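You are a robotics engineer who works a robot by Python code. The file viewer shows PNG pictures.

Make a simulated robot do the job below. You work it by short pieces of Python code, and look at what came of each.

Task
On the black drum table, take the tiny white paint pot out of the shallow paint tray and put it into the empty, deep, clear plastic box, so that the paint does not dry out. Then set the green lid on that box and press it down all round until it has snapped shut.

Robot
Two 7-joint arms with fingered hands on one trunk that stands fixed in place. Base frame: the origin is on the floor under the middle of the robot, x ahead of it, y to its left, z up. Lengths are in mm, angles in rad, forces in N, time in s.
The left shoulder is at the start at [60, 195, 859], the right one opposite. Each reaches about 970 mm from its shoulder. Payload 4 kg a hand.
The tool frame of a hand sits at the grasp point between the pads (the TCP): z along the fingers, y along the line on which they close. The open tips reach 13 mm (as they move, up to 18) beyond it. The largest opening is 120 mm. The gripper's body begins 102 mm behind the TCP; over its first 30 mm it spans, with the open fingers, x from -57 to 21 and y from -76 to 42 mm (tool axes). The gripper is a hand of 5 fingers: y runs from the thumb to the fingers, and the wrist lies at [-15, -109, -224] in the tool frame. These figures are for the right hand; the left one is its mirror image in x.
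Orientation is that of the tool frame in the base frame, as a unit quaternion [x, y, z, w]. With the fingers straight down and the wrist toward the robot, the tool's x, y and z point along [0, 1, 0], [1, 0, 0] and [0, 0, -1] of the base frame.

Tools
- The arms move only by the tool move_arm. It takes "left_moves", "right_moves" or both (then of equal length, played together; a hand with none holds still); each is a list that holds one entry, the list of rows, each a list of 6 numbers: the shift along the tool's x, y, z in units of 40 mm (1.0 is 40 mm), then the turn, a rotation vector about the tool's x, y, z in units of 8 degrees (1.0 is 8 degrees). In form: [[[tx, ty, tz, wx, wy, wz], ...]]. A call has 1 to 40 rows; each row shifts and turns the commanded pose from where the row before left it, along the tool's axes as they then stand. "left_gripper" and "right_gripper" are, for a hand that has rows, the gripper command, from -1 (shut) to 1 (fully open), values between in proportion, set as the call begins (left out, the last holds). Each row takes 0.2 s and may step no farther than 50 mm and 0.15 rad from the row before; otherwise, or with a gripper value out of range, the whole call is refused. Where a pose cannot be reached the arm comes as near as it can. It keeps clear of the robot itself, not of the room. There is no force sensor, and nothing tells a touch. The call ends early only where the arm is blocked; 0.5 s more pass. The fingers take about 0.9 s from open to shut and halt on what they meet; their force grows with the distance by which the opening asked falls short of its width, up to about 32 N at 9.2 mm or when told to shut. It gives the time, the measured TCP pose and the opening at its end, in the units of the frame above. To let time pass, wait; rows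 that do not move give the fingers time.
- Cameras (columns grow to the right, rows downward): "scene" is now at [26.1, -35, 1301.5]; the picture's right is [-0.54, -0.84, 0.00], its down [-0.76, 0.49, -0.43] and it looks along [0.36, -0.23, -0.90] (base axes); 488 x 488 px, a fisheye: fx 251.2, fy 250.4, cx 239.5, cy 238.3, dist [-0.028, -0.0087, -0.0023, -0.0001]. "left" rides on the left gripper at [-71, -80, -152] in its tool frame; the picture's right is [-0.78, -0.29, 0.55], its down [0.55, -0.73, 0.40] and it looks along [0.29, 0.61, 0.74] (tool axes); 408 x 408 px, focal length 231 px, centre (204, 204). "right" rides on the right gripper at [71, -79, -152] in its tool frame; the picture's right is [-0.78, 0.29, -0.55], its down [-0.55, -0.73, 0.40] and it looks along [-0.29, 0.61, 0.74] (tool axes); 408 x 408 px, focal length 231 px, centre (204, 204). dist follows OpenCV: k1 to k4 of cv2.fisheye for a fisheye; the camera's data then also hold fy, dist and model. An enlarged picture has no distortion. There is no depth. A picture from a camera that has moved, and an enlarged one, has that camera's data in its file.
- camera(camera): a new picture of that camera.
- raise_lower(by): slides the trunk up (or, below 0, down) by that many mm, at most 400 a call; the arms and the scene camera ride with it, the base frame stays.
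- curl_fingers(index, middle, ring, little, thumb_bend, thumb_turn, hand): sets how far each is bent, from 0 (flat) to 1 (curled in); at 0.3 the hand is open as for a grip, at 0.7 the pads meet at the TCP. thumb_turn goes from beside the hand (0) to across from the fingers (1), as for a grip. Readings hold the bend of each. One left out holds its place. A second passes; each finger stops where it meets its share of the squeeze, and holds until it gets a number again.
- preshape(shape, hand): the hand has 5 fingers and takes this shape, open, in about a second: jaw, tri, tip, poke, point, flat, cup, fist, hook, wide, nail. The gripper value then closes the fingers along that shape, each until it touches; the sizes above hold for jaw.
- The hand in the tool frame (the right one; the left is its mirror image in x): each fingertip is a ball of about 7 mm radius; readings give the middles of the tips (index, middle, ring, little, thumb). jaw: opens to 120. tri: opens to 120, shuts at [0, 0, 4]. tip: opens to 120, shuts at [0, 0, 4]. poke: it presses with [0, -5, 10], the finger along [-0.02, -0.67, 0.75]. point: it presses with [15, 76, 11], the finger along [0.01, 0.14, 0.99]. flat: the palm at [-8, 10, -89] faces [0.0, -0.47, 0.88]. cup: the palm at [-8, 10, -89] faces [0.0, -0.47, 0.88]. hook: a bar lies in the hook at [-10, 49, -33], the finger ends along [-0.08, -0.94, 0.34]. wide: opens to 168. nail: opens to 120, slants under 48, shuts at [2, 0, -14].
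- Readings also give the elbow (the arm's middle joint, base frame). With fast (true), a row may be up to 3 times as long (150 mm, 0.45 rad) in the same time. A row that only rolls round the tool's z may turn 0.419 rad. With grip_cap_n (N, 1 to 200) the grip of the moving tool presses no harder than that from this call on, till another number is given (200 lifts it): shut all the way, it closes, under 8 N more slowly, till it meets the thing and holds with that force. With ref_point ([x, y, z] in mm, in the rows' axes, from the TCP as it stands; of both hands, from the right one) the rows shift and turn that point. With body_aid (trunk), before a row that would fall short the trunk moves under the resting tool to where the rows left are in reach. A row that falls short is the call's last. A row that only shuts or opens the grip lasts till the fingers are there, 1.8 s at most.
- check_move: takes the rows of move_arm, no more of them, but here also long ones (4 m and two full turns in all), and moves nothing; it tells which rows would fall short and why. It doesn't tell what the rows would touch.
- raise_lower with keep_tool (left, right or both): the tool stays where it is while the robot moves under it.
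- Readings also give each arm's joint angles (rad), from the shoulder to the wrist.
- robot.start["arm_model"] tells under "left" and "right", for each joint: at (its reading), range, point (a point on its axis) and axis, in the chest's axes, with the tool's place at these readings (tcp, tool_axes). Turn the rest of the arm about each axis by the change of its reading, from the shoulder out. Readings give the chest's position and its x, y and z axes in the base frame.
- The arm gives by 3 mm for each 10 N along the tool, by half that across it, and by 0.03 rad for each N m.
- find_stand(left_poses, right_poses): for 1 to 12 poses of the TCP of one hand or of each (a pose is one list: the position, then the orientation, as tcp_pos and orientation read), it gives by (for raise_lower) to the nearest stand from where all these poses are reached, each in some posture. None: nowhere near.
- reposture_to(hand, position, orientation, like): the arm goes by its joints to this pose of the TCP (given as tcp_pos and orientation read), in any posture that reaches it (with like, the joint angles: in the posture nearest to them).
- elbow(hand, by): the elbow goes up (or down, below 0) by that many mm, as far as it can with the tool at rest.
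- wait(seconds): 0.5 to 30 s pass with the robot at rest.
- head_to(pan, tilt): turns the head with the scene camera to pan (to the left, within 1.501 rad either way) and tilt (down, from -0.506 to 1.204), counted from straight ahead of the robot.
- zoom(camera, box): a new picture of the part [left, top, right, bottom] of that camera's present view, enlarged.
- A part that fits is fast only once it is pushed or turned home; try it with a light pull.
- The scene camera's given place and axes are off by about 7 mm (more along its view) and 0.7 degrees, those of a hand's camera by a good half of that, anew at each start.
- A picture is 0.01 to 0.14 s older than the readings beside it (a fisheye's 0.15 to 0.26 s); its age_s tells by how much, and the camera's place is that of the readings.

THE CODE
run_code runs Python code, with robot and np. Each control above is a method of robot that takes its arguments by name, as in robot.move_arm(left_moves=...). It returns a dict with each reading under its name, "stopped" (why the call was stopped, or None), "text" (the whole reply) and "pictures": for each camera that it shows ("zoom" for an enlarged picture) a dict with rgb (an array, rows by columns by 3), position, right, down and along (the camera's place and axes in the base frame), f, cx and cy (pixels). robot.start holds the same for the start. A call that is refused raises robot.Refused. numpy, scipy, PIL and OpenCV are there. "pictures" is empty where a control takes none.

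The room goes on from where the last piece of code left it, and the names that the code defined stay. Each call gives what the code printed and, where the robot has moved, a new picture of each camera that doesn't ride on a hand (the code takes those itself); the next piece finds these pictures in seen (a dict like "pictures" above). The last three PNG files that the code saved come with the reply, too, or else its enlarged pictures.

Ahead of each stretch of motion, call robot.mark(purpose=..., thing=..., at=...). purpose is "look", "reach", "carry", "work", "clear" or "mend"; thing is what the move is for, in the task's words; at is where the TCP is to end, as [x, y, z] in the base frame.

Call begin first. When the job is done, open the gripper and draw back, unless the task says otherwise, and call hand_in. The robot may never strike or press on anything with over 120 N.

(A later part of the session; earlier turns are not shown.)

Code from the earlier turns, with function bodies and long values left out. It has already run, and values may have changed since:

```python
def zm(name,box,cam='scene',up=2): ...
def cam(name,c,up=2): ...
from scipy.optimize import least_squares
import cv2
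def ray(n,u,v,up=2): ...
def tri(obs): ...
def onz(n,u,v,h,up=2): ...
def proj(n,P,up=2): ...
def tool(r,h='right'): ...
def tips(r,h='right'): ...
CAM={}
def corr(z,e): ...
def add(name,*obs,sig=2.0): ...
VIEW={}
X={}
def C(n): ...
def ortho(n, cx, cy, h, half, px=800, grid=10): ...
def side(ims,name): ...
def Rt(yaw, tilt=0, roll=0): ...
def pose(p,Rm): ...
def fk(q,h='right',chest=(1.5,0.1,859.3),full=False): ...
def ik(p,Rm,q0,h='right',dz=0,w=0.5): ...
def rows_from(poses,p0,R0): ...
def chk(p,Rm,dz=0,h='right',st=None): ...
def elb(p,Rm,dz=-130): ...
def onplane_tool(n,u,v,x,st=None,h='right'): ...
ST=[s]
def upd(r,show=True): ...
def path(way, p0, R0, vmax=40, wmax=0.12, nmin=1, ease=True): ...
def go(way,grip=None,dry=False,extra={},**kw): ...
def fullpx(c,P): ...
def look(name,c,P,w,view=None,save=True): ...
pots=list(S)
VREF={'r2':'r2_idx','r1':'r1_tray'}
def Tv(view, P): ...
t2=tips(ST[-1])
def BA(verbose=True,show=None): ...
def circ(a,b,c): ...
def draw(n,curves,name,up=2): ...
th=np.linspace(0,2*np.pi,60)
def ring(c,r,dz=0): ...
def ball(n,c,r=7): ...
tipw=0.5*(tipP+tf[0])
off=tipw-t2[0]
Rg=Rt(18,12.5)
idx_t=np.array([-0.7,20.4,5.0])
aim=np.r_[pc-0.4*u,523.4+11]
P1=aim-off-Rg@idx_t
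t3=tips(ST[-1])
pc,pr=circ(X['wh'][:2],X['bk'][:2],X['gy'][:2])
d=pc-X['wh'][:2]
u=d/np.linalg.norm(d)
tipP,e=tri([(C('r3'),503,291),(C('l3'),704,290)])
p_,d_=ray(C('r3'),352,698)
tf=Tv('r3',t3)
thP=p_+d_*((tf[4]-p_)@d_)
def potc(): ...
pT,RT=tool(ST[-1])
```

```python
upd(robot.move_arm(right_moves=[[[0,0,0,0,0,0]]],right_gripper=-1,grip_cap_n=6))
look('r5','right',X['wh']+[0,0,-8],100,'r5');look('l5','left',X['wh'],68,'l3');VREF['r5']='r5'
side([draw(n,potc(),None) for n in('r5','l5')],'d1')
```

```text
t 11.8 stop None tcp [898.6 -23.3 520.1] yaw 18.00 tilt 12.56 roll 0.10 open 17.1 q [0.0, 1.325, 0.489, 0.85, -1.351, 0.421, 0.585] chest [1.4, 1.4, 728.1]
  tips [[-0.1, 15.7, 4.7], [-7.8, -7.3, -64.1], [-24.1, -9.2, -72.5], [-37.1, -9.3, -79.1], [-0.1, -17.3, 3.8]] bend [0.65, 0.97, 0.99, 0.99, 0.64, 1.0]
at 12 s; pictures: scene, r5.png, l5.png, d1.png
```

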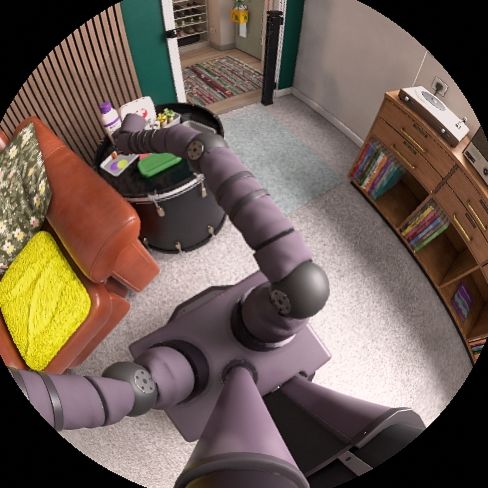

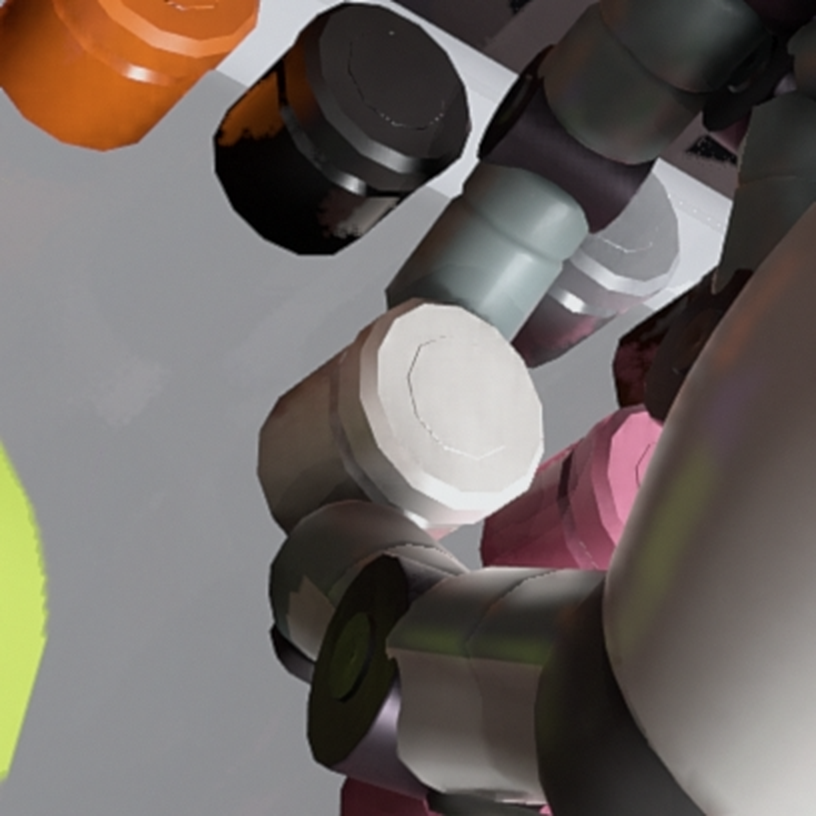

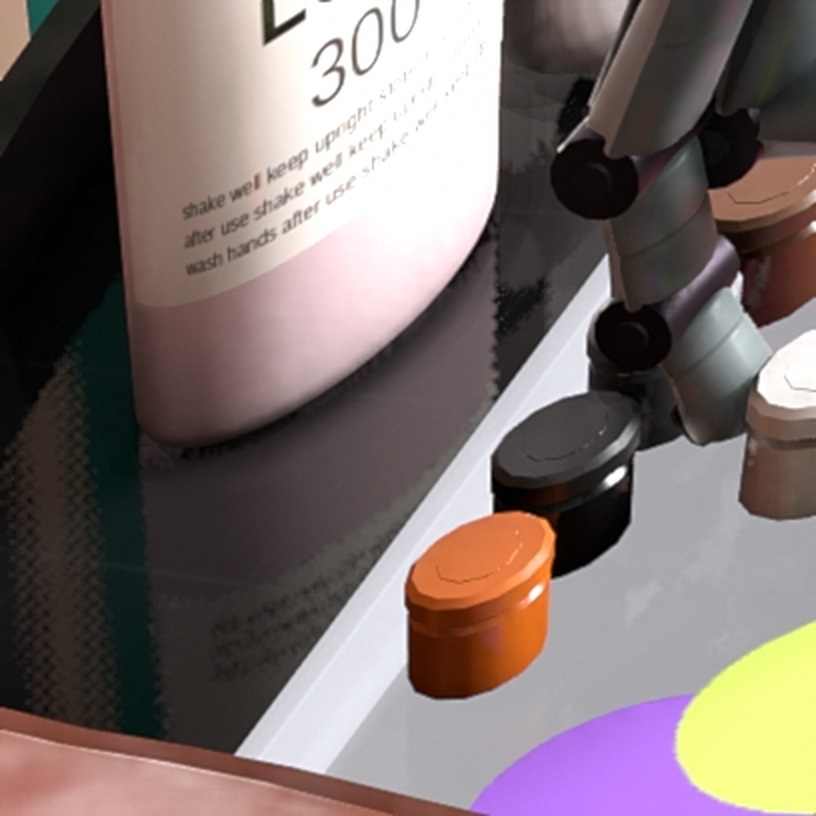

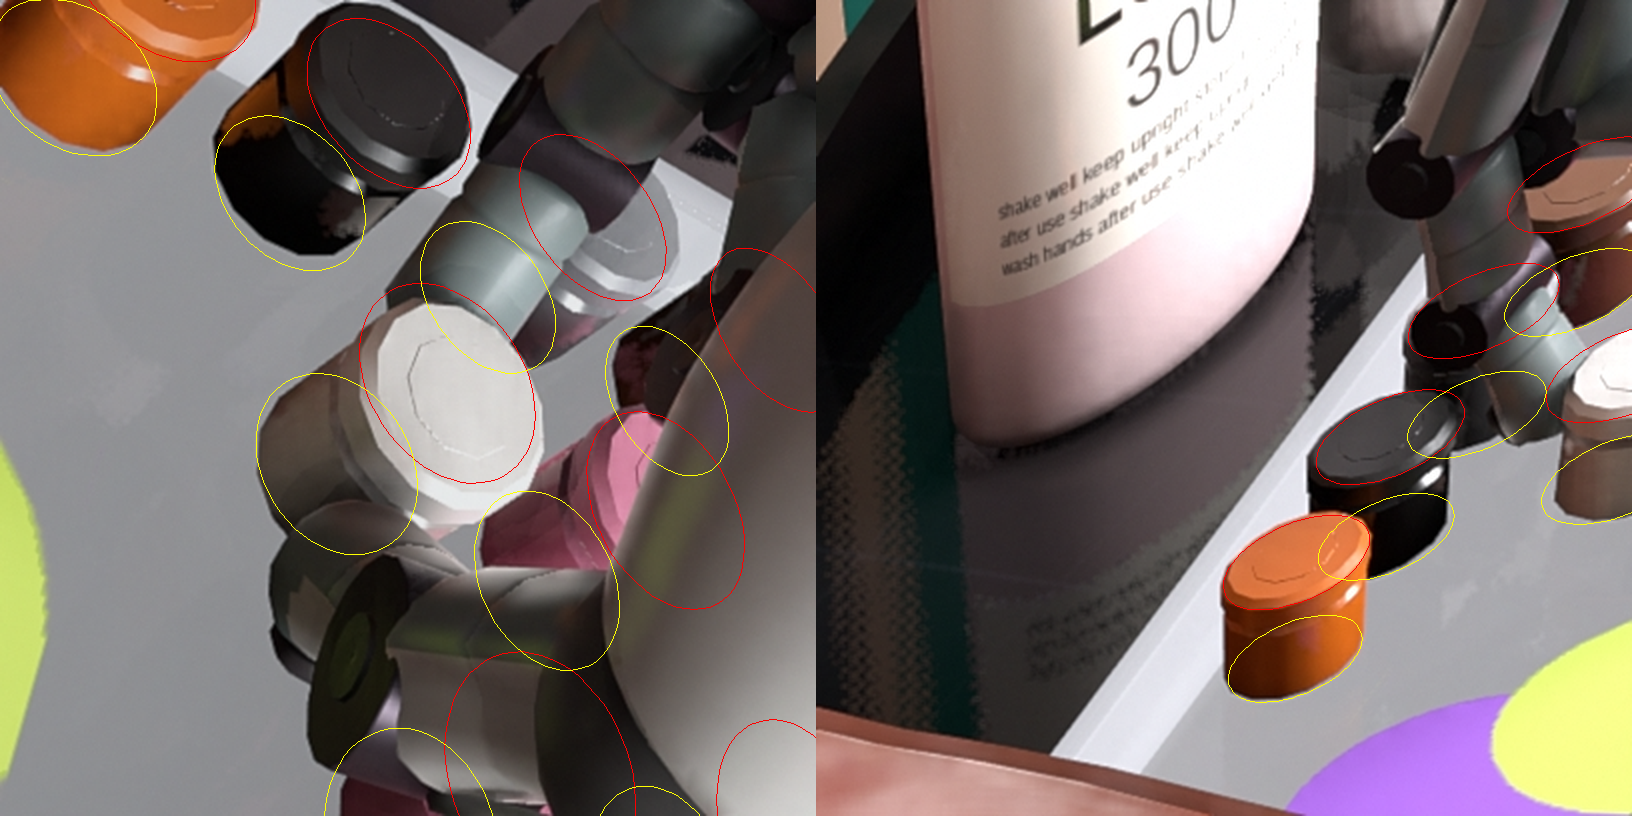

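```python
def rrect(cx,cy,yaw,Lx,W,r,z,n=8,ns=6):
    pts=[];a=Lx/2-r;b=W/2-r
    cs=[(a,b),(-a,b),(-a,-b),(a,-b)]
    for i,(x,y) in enumerate(cs):
        for t in np.linspace(i*90,i*90+90,n):pts.append((x+r*np.cos(np.radians(t)),y+r*np.sin(np.radians(t))))
        x2,y2=cs[(i+1)%4];t=np.radians(i*90+90)
        for f in np.linspace(0,1,ns+2)[1:-1]:pts.append((x+(x2-x)*f+r*np.cos(t),y+(y2-y)*f+r*np.sin(t)))
    pts.append(pts[0]);pts=np.array(pts);c,s_=np.cos(np.radians(yaw)),np.sin(np.radians(yaw))
    return np.stack([cx+c*pts[:,0]-s_*pts[:,1],cy+s_*pts[:,0]+c*pts[:,1],np.full(len(pts),z)],1)
def sdf(P,cx,cy,yaw,Lx,W,r):
    c,s_=np.cos(np.radians(yaw)),np.sin(np.radians(yaw));dx=P[:,0]-cx;dy=P[:,1]-cy
    q=np.abs(np.stack([c*dx+s_*dy,-s_*dx+c*dy],1))-[Lx/2-r,W/2-r]
    return np.linalg.norm(np.maximum(q,0),axis=1)+np.minimum(q.max(1),0)-r
B=[777,-308,22.5,164,92,23,552]
side([draw(n,[(rrect(*B),'red')],None) for n in('box0','r_box')],'d1')
side([draw(n,[(rrect(*B),'red')],None) for n in('s1_box','r1_box')],'d2')
side([draw(n,[],None) for n in('s1_lid','r1_lid')],'d3')
```

```text
at 12 s; pictures: d1.png, d2.png, d3.png
```

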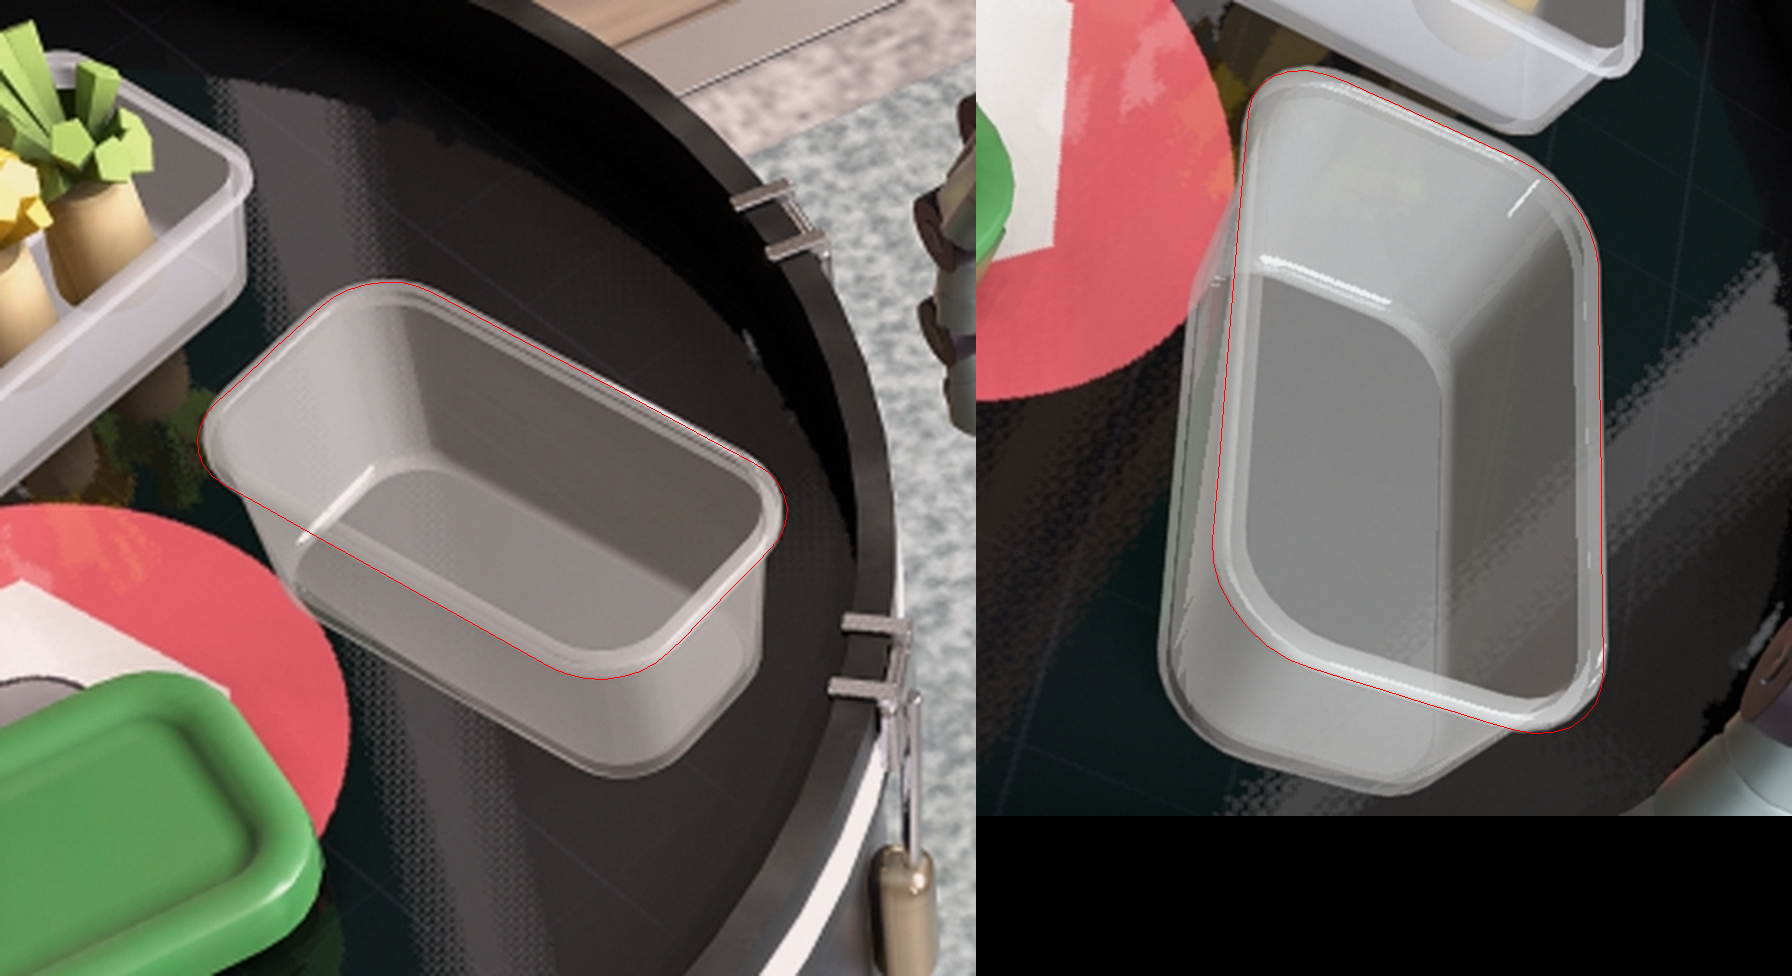

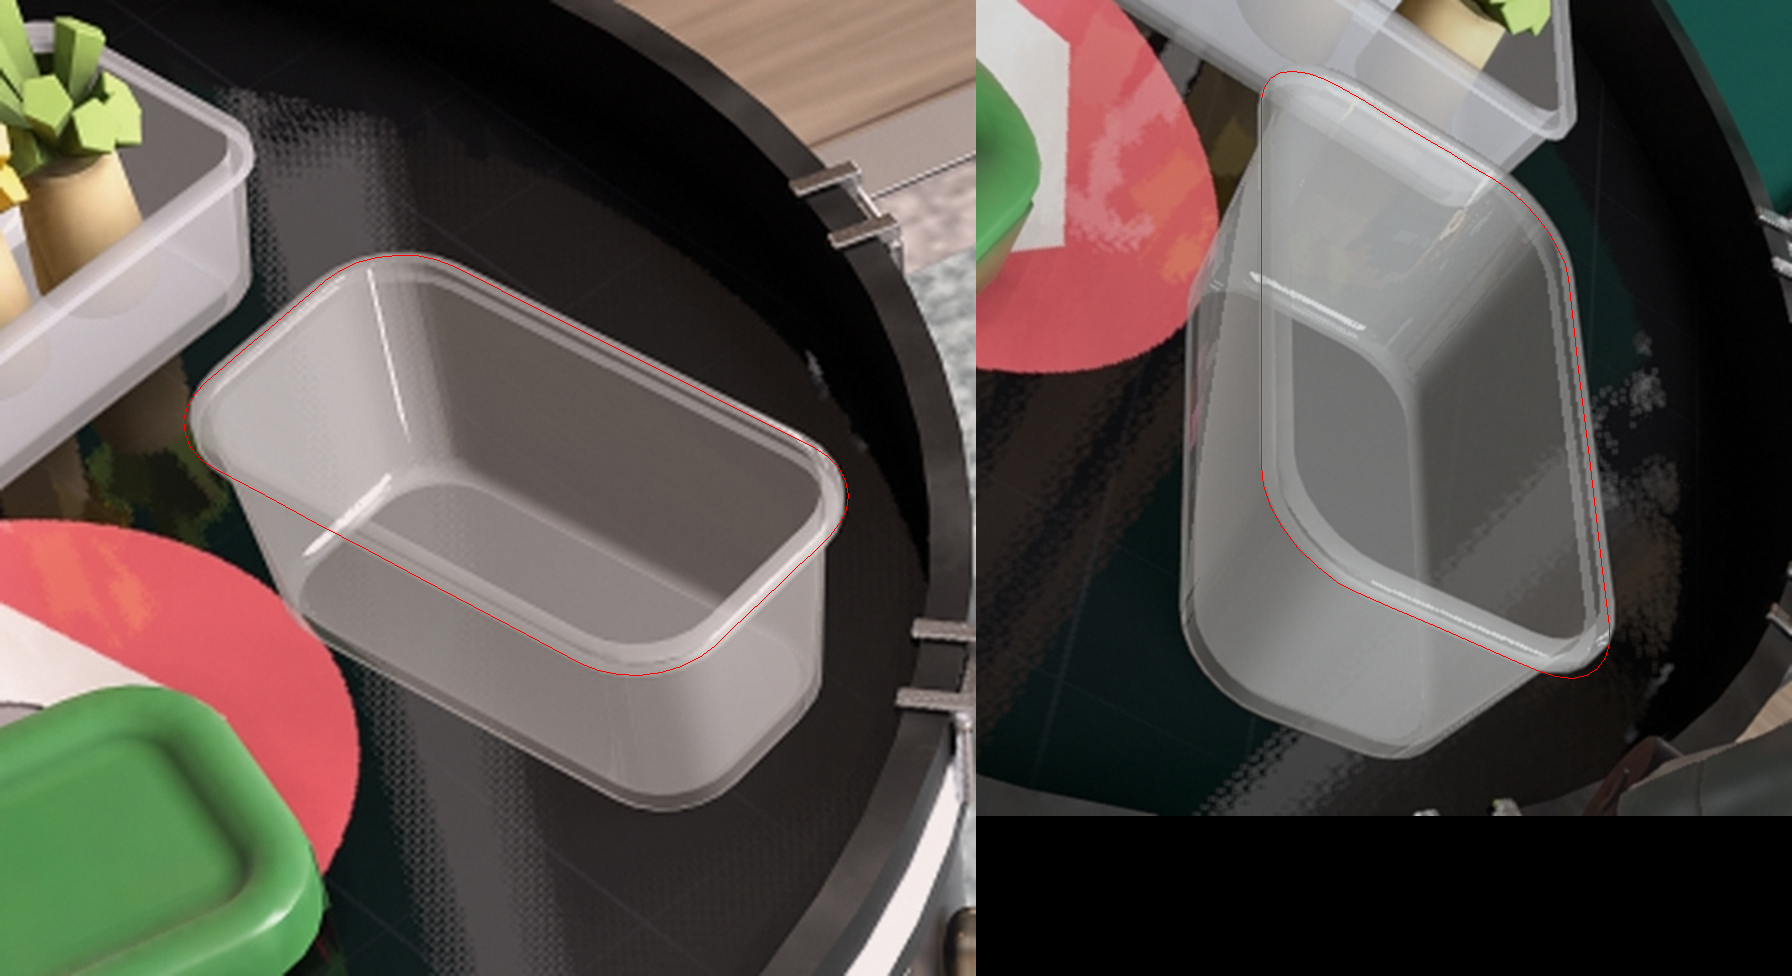

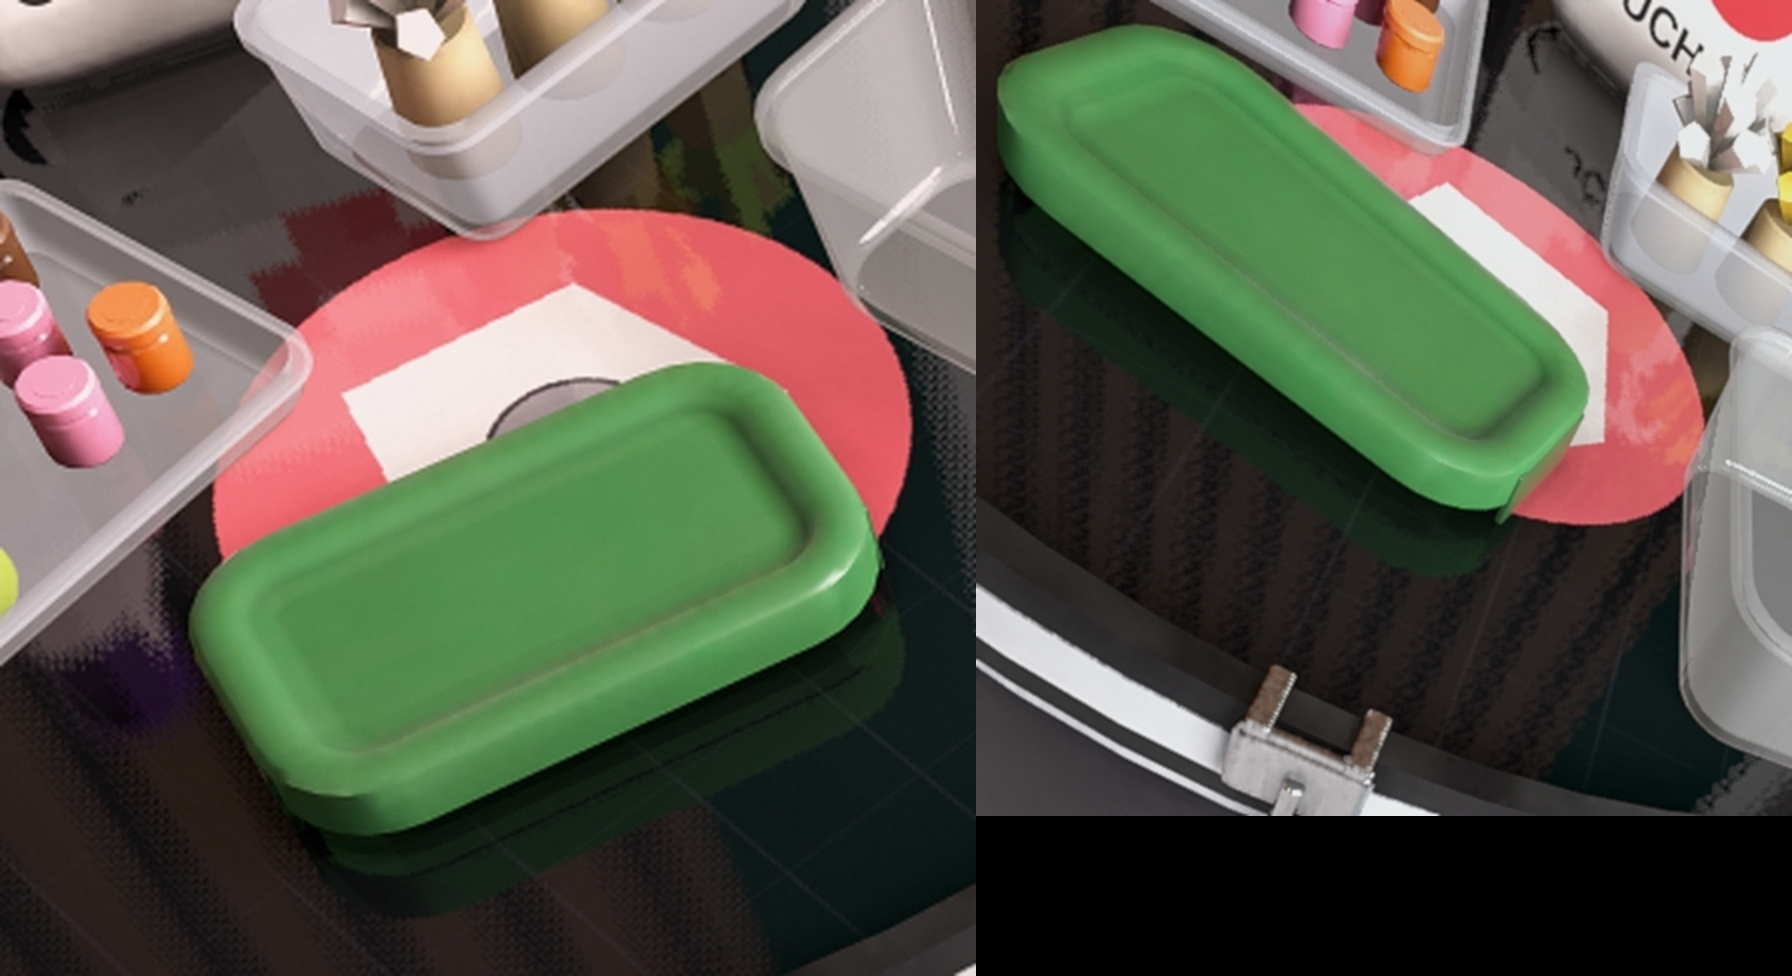

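```python
pT,RT=tool(ST[-1])
bx=np.array([np.cos(np.radians(22.5)),np.sin(np.radians(22.5)),0]);by=np.array([-bx[1],bx[0],0])
Bc=np.array([777.5,-308,0])
Pp=Bc+8*by-2*bx
robot.mark(purpose='carry',thing='white paint pot',at=[float(Pp[0]),float(Pp[1]),519])
pre=[(pT+[-0.5,-0.1,6],RT),(pT+[-1.5,-0.3,16],RT),(pT+[-4,-1,30],RT)]
rows1=rows_from(pre,pT,RT)
way=[(np.array([868,-55,590.]),Rt(18.5,12)),(np.array([805,-190,610.]),Rt(21,9.5)),(Pp+[0,0,588],Rt(22.5,7))]
rows2,_=path(way,*pre[-1],vmax=36)
rows=rows1+rows2
c=robot.check_move(right_moves=[rows]);print(len(rows),c['text'])
if 'every row is in reach' in c['text']:
    upd(robot.move_arm(right_moves=[rows]))
    pT,RT=tool(ST[-1])
    cam('r6','right');CAM['r6']='right';VIEW['r6']='r6';VREF['r6']='r6'
    look('r6_pot','right',pT+RT[:,2]*6,80,'r6');look('s6','scene',[830,-200,520],110,'s6')
```

```text
13 every row is in reach
right fingertips at the last pose, as now bent (base frame): [[787.0, -295.0, 585.0], [762.0, -314.0, 650.0], [766.0, -330.0, 659.0], [770.0, -342.0, 665.0], [758.0, -307.0, 582.0]]
t 14.9 stop None tcp [ 773.4 -301.6  587.8] yaw 22.82 tilt 7.06 roll -0.15 open 17.2 q [0.682, 0.853, 0.873, 1.429, -1.023, 0.52, 0.0] chest [1.0, -0.2, 730.4]
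  tips [[-0.1, 15.7, 4.7], [-8.4, -3.9, -70.5], [-23.4, -6.1, -78.8], [-37.8, -6.9, -83.8], [1.3, -17.0, 2.4]] bend [0.65, 1.0, 1.0, 1.0, 0.64, 1.0]
r6 {'position': array([ 654.5, -275.9,  729.5]), 'right': array([ 0.51, -0.64,  0.58]), 'down': array([-0.41, -0.77, -0.49]), 'along': array([ 0.76,  0.01, -0.66]), 'f': 231.4, 'cx': 204.0, 'cy': 204.0, 'age_s': 0.031}
at 15 s; pictures: scene, r6.png, r6_pot.png, s6.png
```

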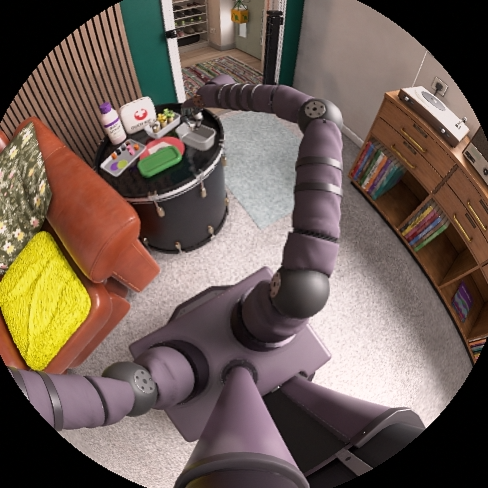

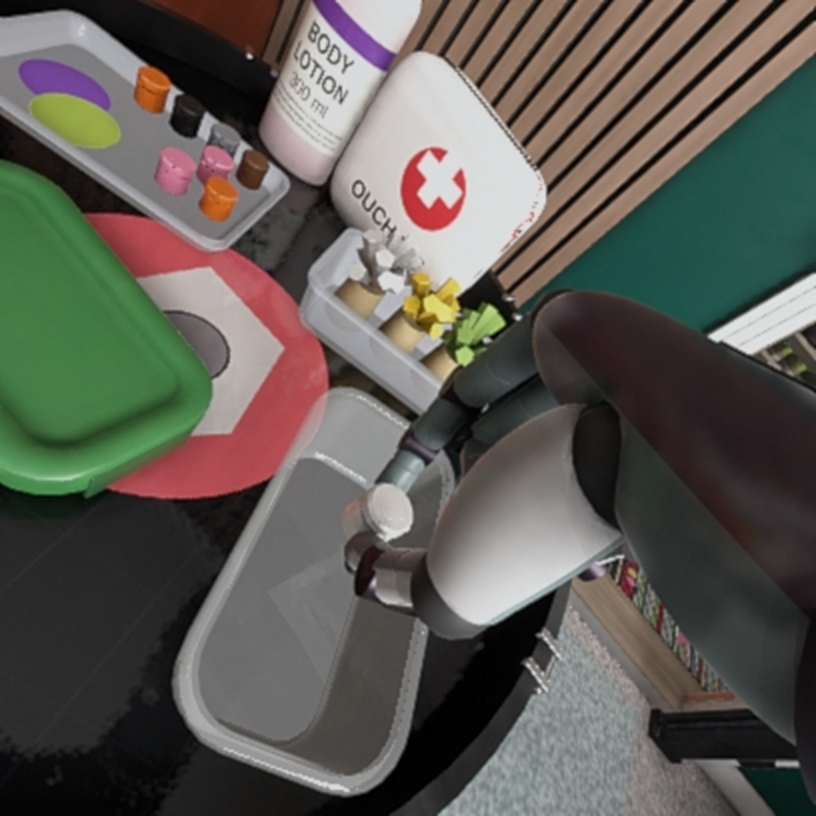

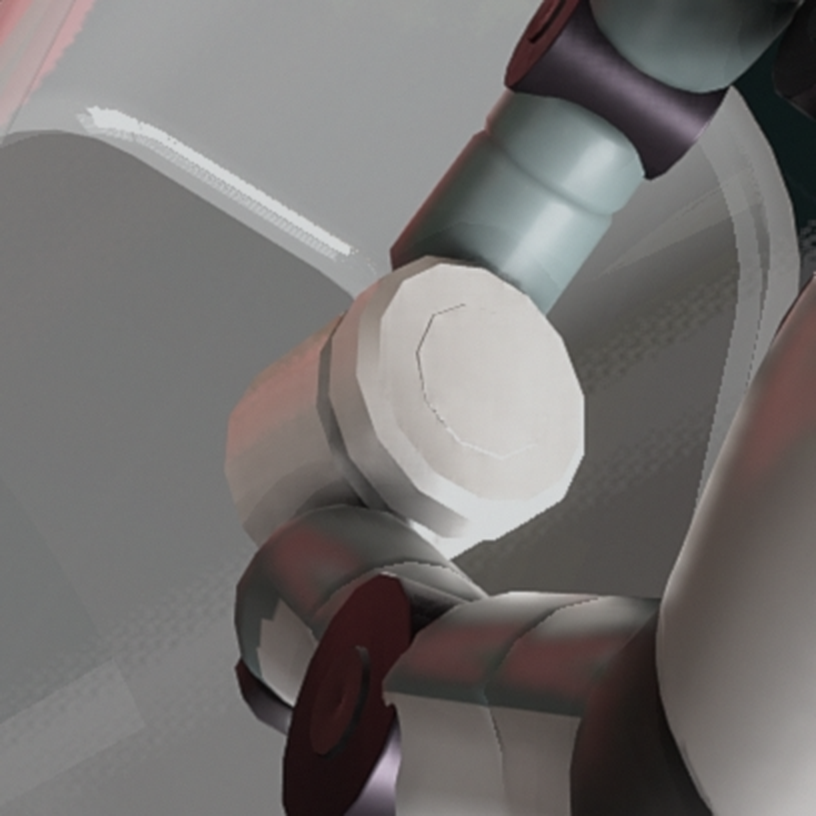

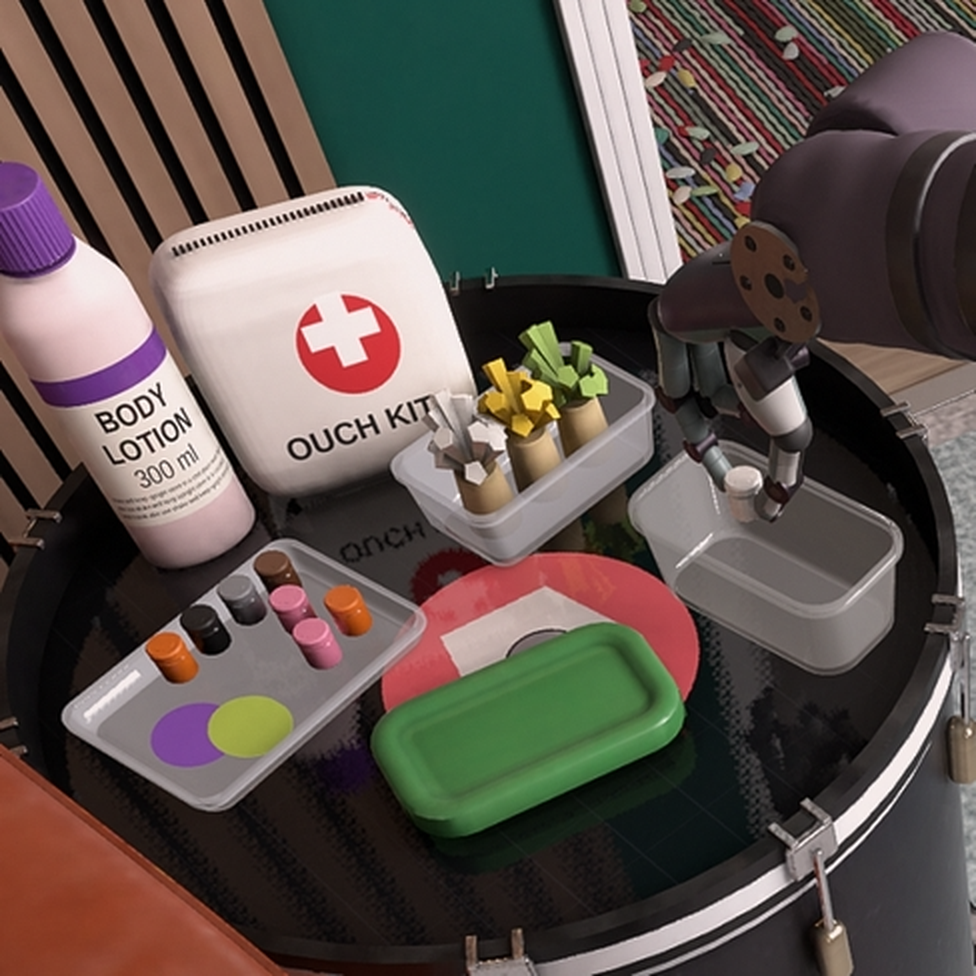

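```python
look('s6_pot','scene',pT+[0,0,0],42,'s6')
look('r6_box','right',[770,-310,540],230,'r6')
look('r6_lid','right',[770,-190,505],200,'r6')
pass
```

```text
at 15 s; pictures: s6_pot.png, r6_box.png, r6_lid.png
```

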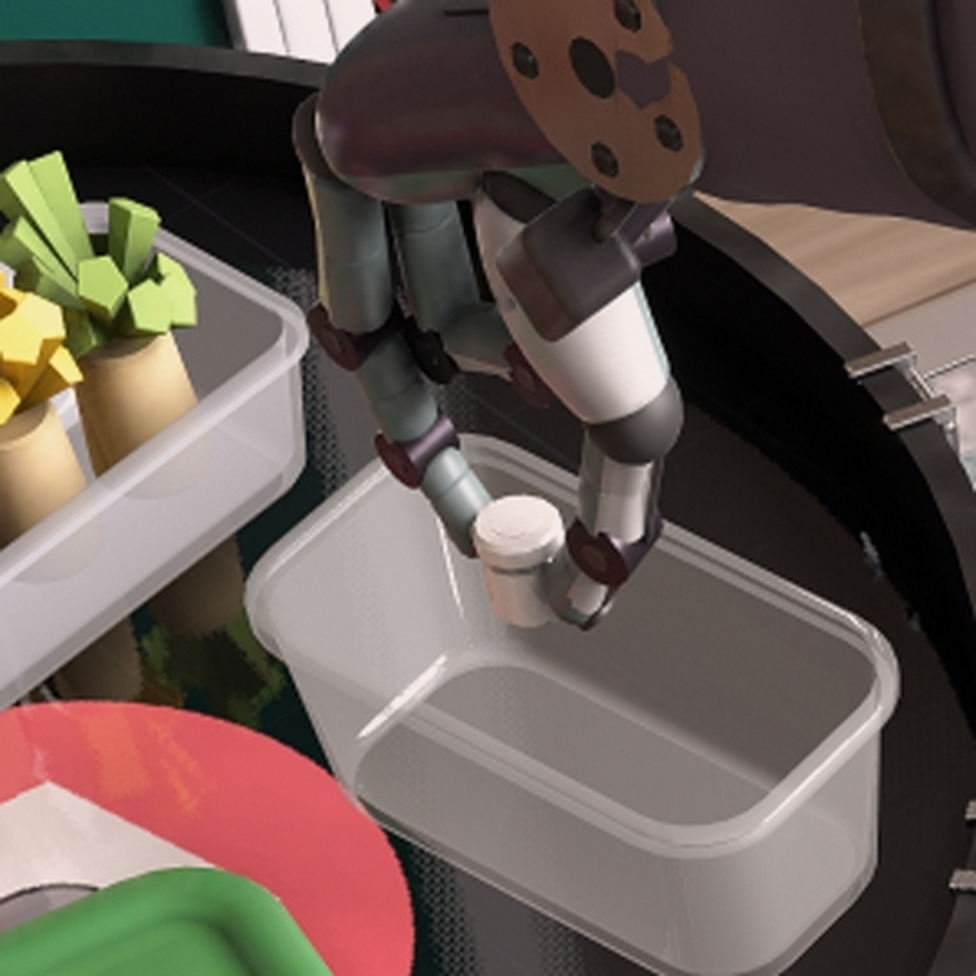

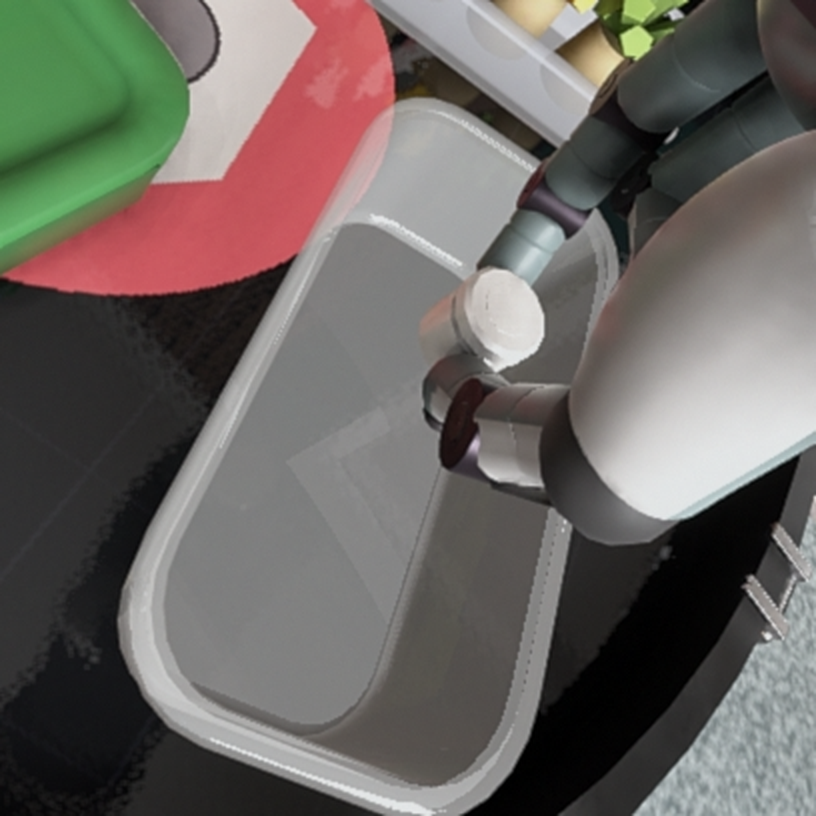

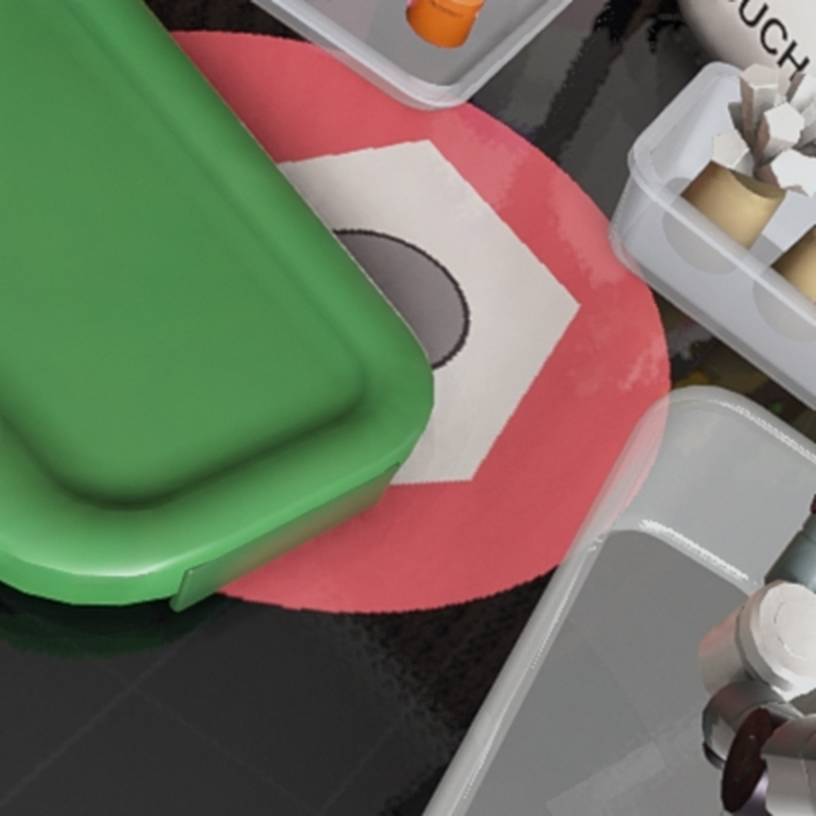

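```python
add('hx2',('r6_lid',430,140),('s1_lid',342,395),('r1_lid',472,183));add('hx1',('r6_lid',580,305),('s6_pot',48,782),('s1_lid',574,283),('r1_lid',631,312));add('hx3',('r6_lid',472,480),('r1_lid',627,442))
add('ptop',('r6_pot',482,381),('s6_pot',521,520))
add('cl3',('r6_box',749,580,4),('s1_box',899,699,3));add('cl4',('r6_box',775,527,4),('s1_box',914,630,3))
BA()
def cyl(c,ax,r,h):
    a=np.cross(ax,[0,1,0]);a/=np.linalg.norm(a);b=np.cross(ax,a)
    return c-ax*h+r*(np.outer(np.cos(th),a)+np.outer(np.sin(th),b))
def sil_res(n,pts3,obs):
    hull=cv2.convexHull(proj(C(n),pts3).astype('f4'))
    return [cv2.pointPolygonTest(hull,(float(a),float(b)),True) for a,b in obs]
def potmodel(x):
    ax=np.array([x[3],x[4],1.]);ax/=np.linalg.norm(ax)
    return [cyl(x[:3],ax,9.4,0),cyl(x[:3],ax,10.5,1.3),cyl(x[:3],ax,10.5,6),cyl(x[:3],ax,9.8,21.5)]
OB={'r6_pot':[(226,455),(230,420),(245,385),(232,495),(290,345),(430,257),(525,288),(582,375),(584,455),(560,505),(495,540)],'s6_pot':[(520,494),(474,535),(480,565),(494,612),(525,627),(548,622),(563,520)]}
def f(x):
    m=np.vstack(potmodel(x));return np.r_[sil_res('r6_pot',m,OB['r6_pot']),2*np.array(sil_res('s6_pot',m,OB['s6_pot'])),(x[:3]-X['ptop'])*5]
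so=least_squares(f,np.r_[X['ptop'],0,0],diff_step=None,jac='3-point',x_scale=[1,1,1,.05,.05],method='trf',) 
from scipy.optimize import minimize
so=minimize(lambda y:np.sum(f(np.r_[X['ptop']+y[:3],y[3:]/20])**2),np.zeros(5),method='Powell')
xp=np.r_[X['ptop']+so.x[:3],so.x[3:]/20];print(xp,so.fun,'lean along box',np.degrees(xp[3]*bx[0]+xp[4]*bx[1]),'across',np.degrees(xp[3]*by[0]+xp[4]*by[1]))
print('in tool',RT.T@(xp[:3]-Tv('r6',pT)))
side([draw(n,[(c,'red') for c in potmodel(xp)],None) for n in('r6_pot','s6_pot')],'d1')
side([draw(n,[(rrect(777.5,-308,22.5,163,92,23,553),'red')],None) for n in('r6_box','s6_pot')],'d2')
```

```text
scene [  0.    -7.76 -17.16] [ 0.17 -0.18  0.06]
right [ 3.61 -1.08 -1.28] [-0.09 -0.09 -0.09]
left [-0.87  3.02  1.27] [ 0.   -0.06  0.3 ]
l0 [0.04 0.34 0.15] [-0.1   0.01  0.08]
l1 [-0.07 -0.13 -0.1 ] [ 0.06 -0.02 -0.02]
l3 [-0.02 -0.06 -0.02] [ 0.03 -0.    0.01]
r0 [-0.39  0.23 -0.48] [ 0.09  0.15 -0.1 ]
r1 [-0.03  0.01 -0.16] [ 0.06 -0.04 -0.04]
r2 [ 0.24 -0.38  0.78] [ 0.04  0.02 -0.01]
r3 [-0.41  0.26 -0.28] [-0.03 -0.09 -0.05]
r4 [-0.  0. -0.] [ 0. -0.  0.]
r5 [ 0.  0. -0.] [ 0.  0. -0.]
r6 [ 0.26 -0.23  0.16] [-0.14 -0.06  0.31]
s0 [0.1  0.07 0.27] [ 0.13  0.05 -0.19]
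s1 [-0.13 -0.17 -0.3 ] [-0.13 -0.06  0.17]
s2 [0. 0. 0.] [ 0.  0. -0.]
s6 [ 0.03 -0.02 -0.02] [ 0.02 -0.    0.02]
  out o1 s1_tray [1.35 3.19]
  out o1 r2_tray [ 5.2  -0.99]
  out o1 l2 [-1.16  4.31]
  out gy r2_tray [3.05 1.12]
  out gy r2_idx [-3.03 -1.4 ]
  out gy l2 [-0.52  3.23]
  out br l2 [-0.96  3.94]
  out wh r2_tray [3.67 4.43]
  out hx1 s1_lid [-0.82 -4.02]
  out hx2 s1_lid [-0.1  -5.13]
  out cl3 r_all [65.76 -4.44]
  out cl3 box0 [ -6.56 -69.43]
  out cl3 r6_box [-218.72    4.79]
  out cl3 s1_box [2.46 7.43]
  out cl4 r_all [65.68 -4.27]
  out cl4 box0 [ -7.26 -89.55]
  out cl4 r6_box [-180.54   17.92]
  out cl4 s1_box [1.67 7.29]
  out kn s_lh [-6.87  0.48]
  out kn r_fing [-12.48  10.9 ]
  out kn r_fing [-7.94 14.64]
  out kn r2_idx [  6.76 -20.02]
o1 [914.38  27.31 523.62] [1.04 0.56 1.05]
bk [925.82   1.53 523.47] [1.05 0.58 1.05]
gy [937.24 -24.13 523.5 ] [1.08 0.61 1.06]
br [947.53 -50.25 523.41] [1.11 0.64 1.07]
wh [903.14 -21.75 523.47] [1.03 0.58 1.07]
pA [912.61 -48.25 523.5 ] [1.16 0.64 1.09]
pB [877.9  -49.3  523.51] [1.02 0.59 1.07]
o2 [894.78 -75.82 523.2 ] [1.05 0.62 1.07]
hx1 [ 867.16 -189.53  497.74] [1.37 0.73 1.33]
hx2 [ 863.02 -116.49  497.68] [1.32 0.71 1.31]
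hx3 [ 795.92 -222.48  497.83] [1.23 0.73 1.34]
ptop [ 774.98 -302.05  589.22] [3.03 1.02 3.3 ]
[ 775.76 -302.53  589.52    0.09   -0.09] 745.0578978433266 lean along box 2.778455302590207 across -6.971496917924169
in tool [-1.79  2.14 -1.68]
at 15 s; pictures: d1.png, d2.png
```

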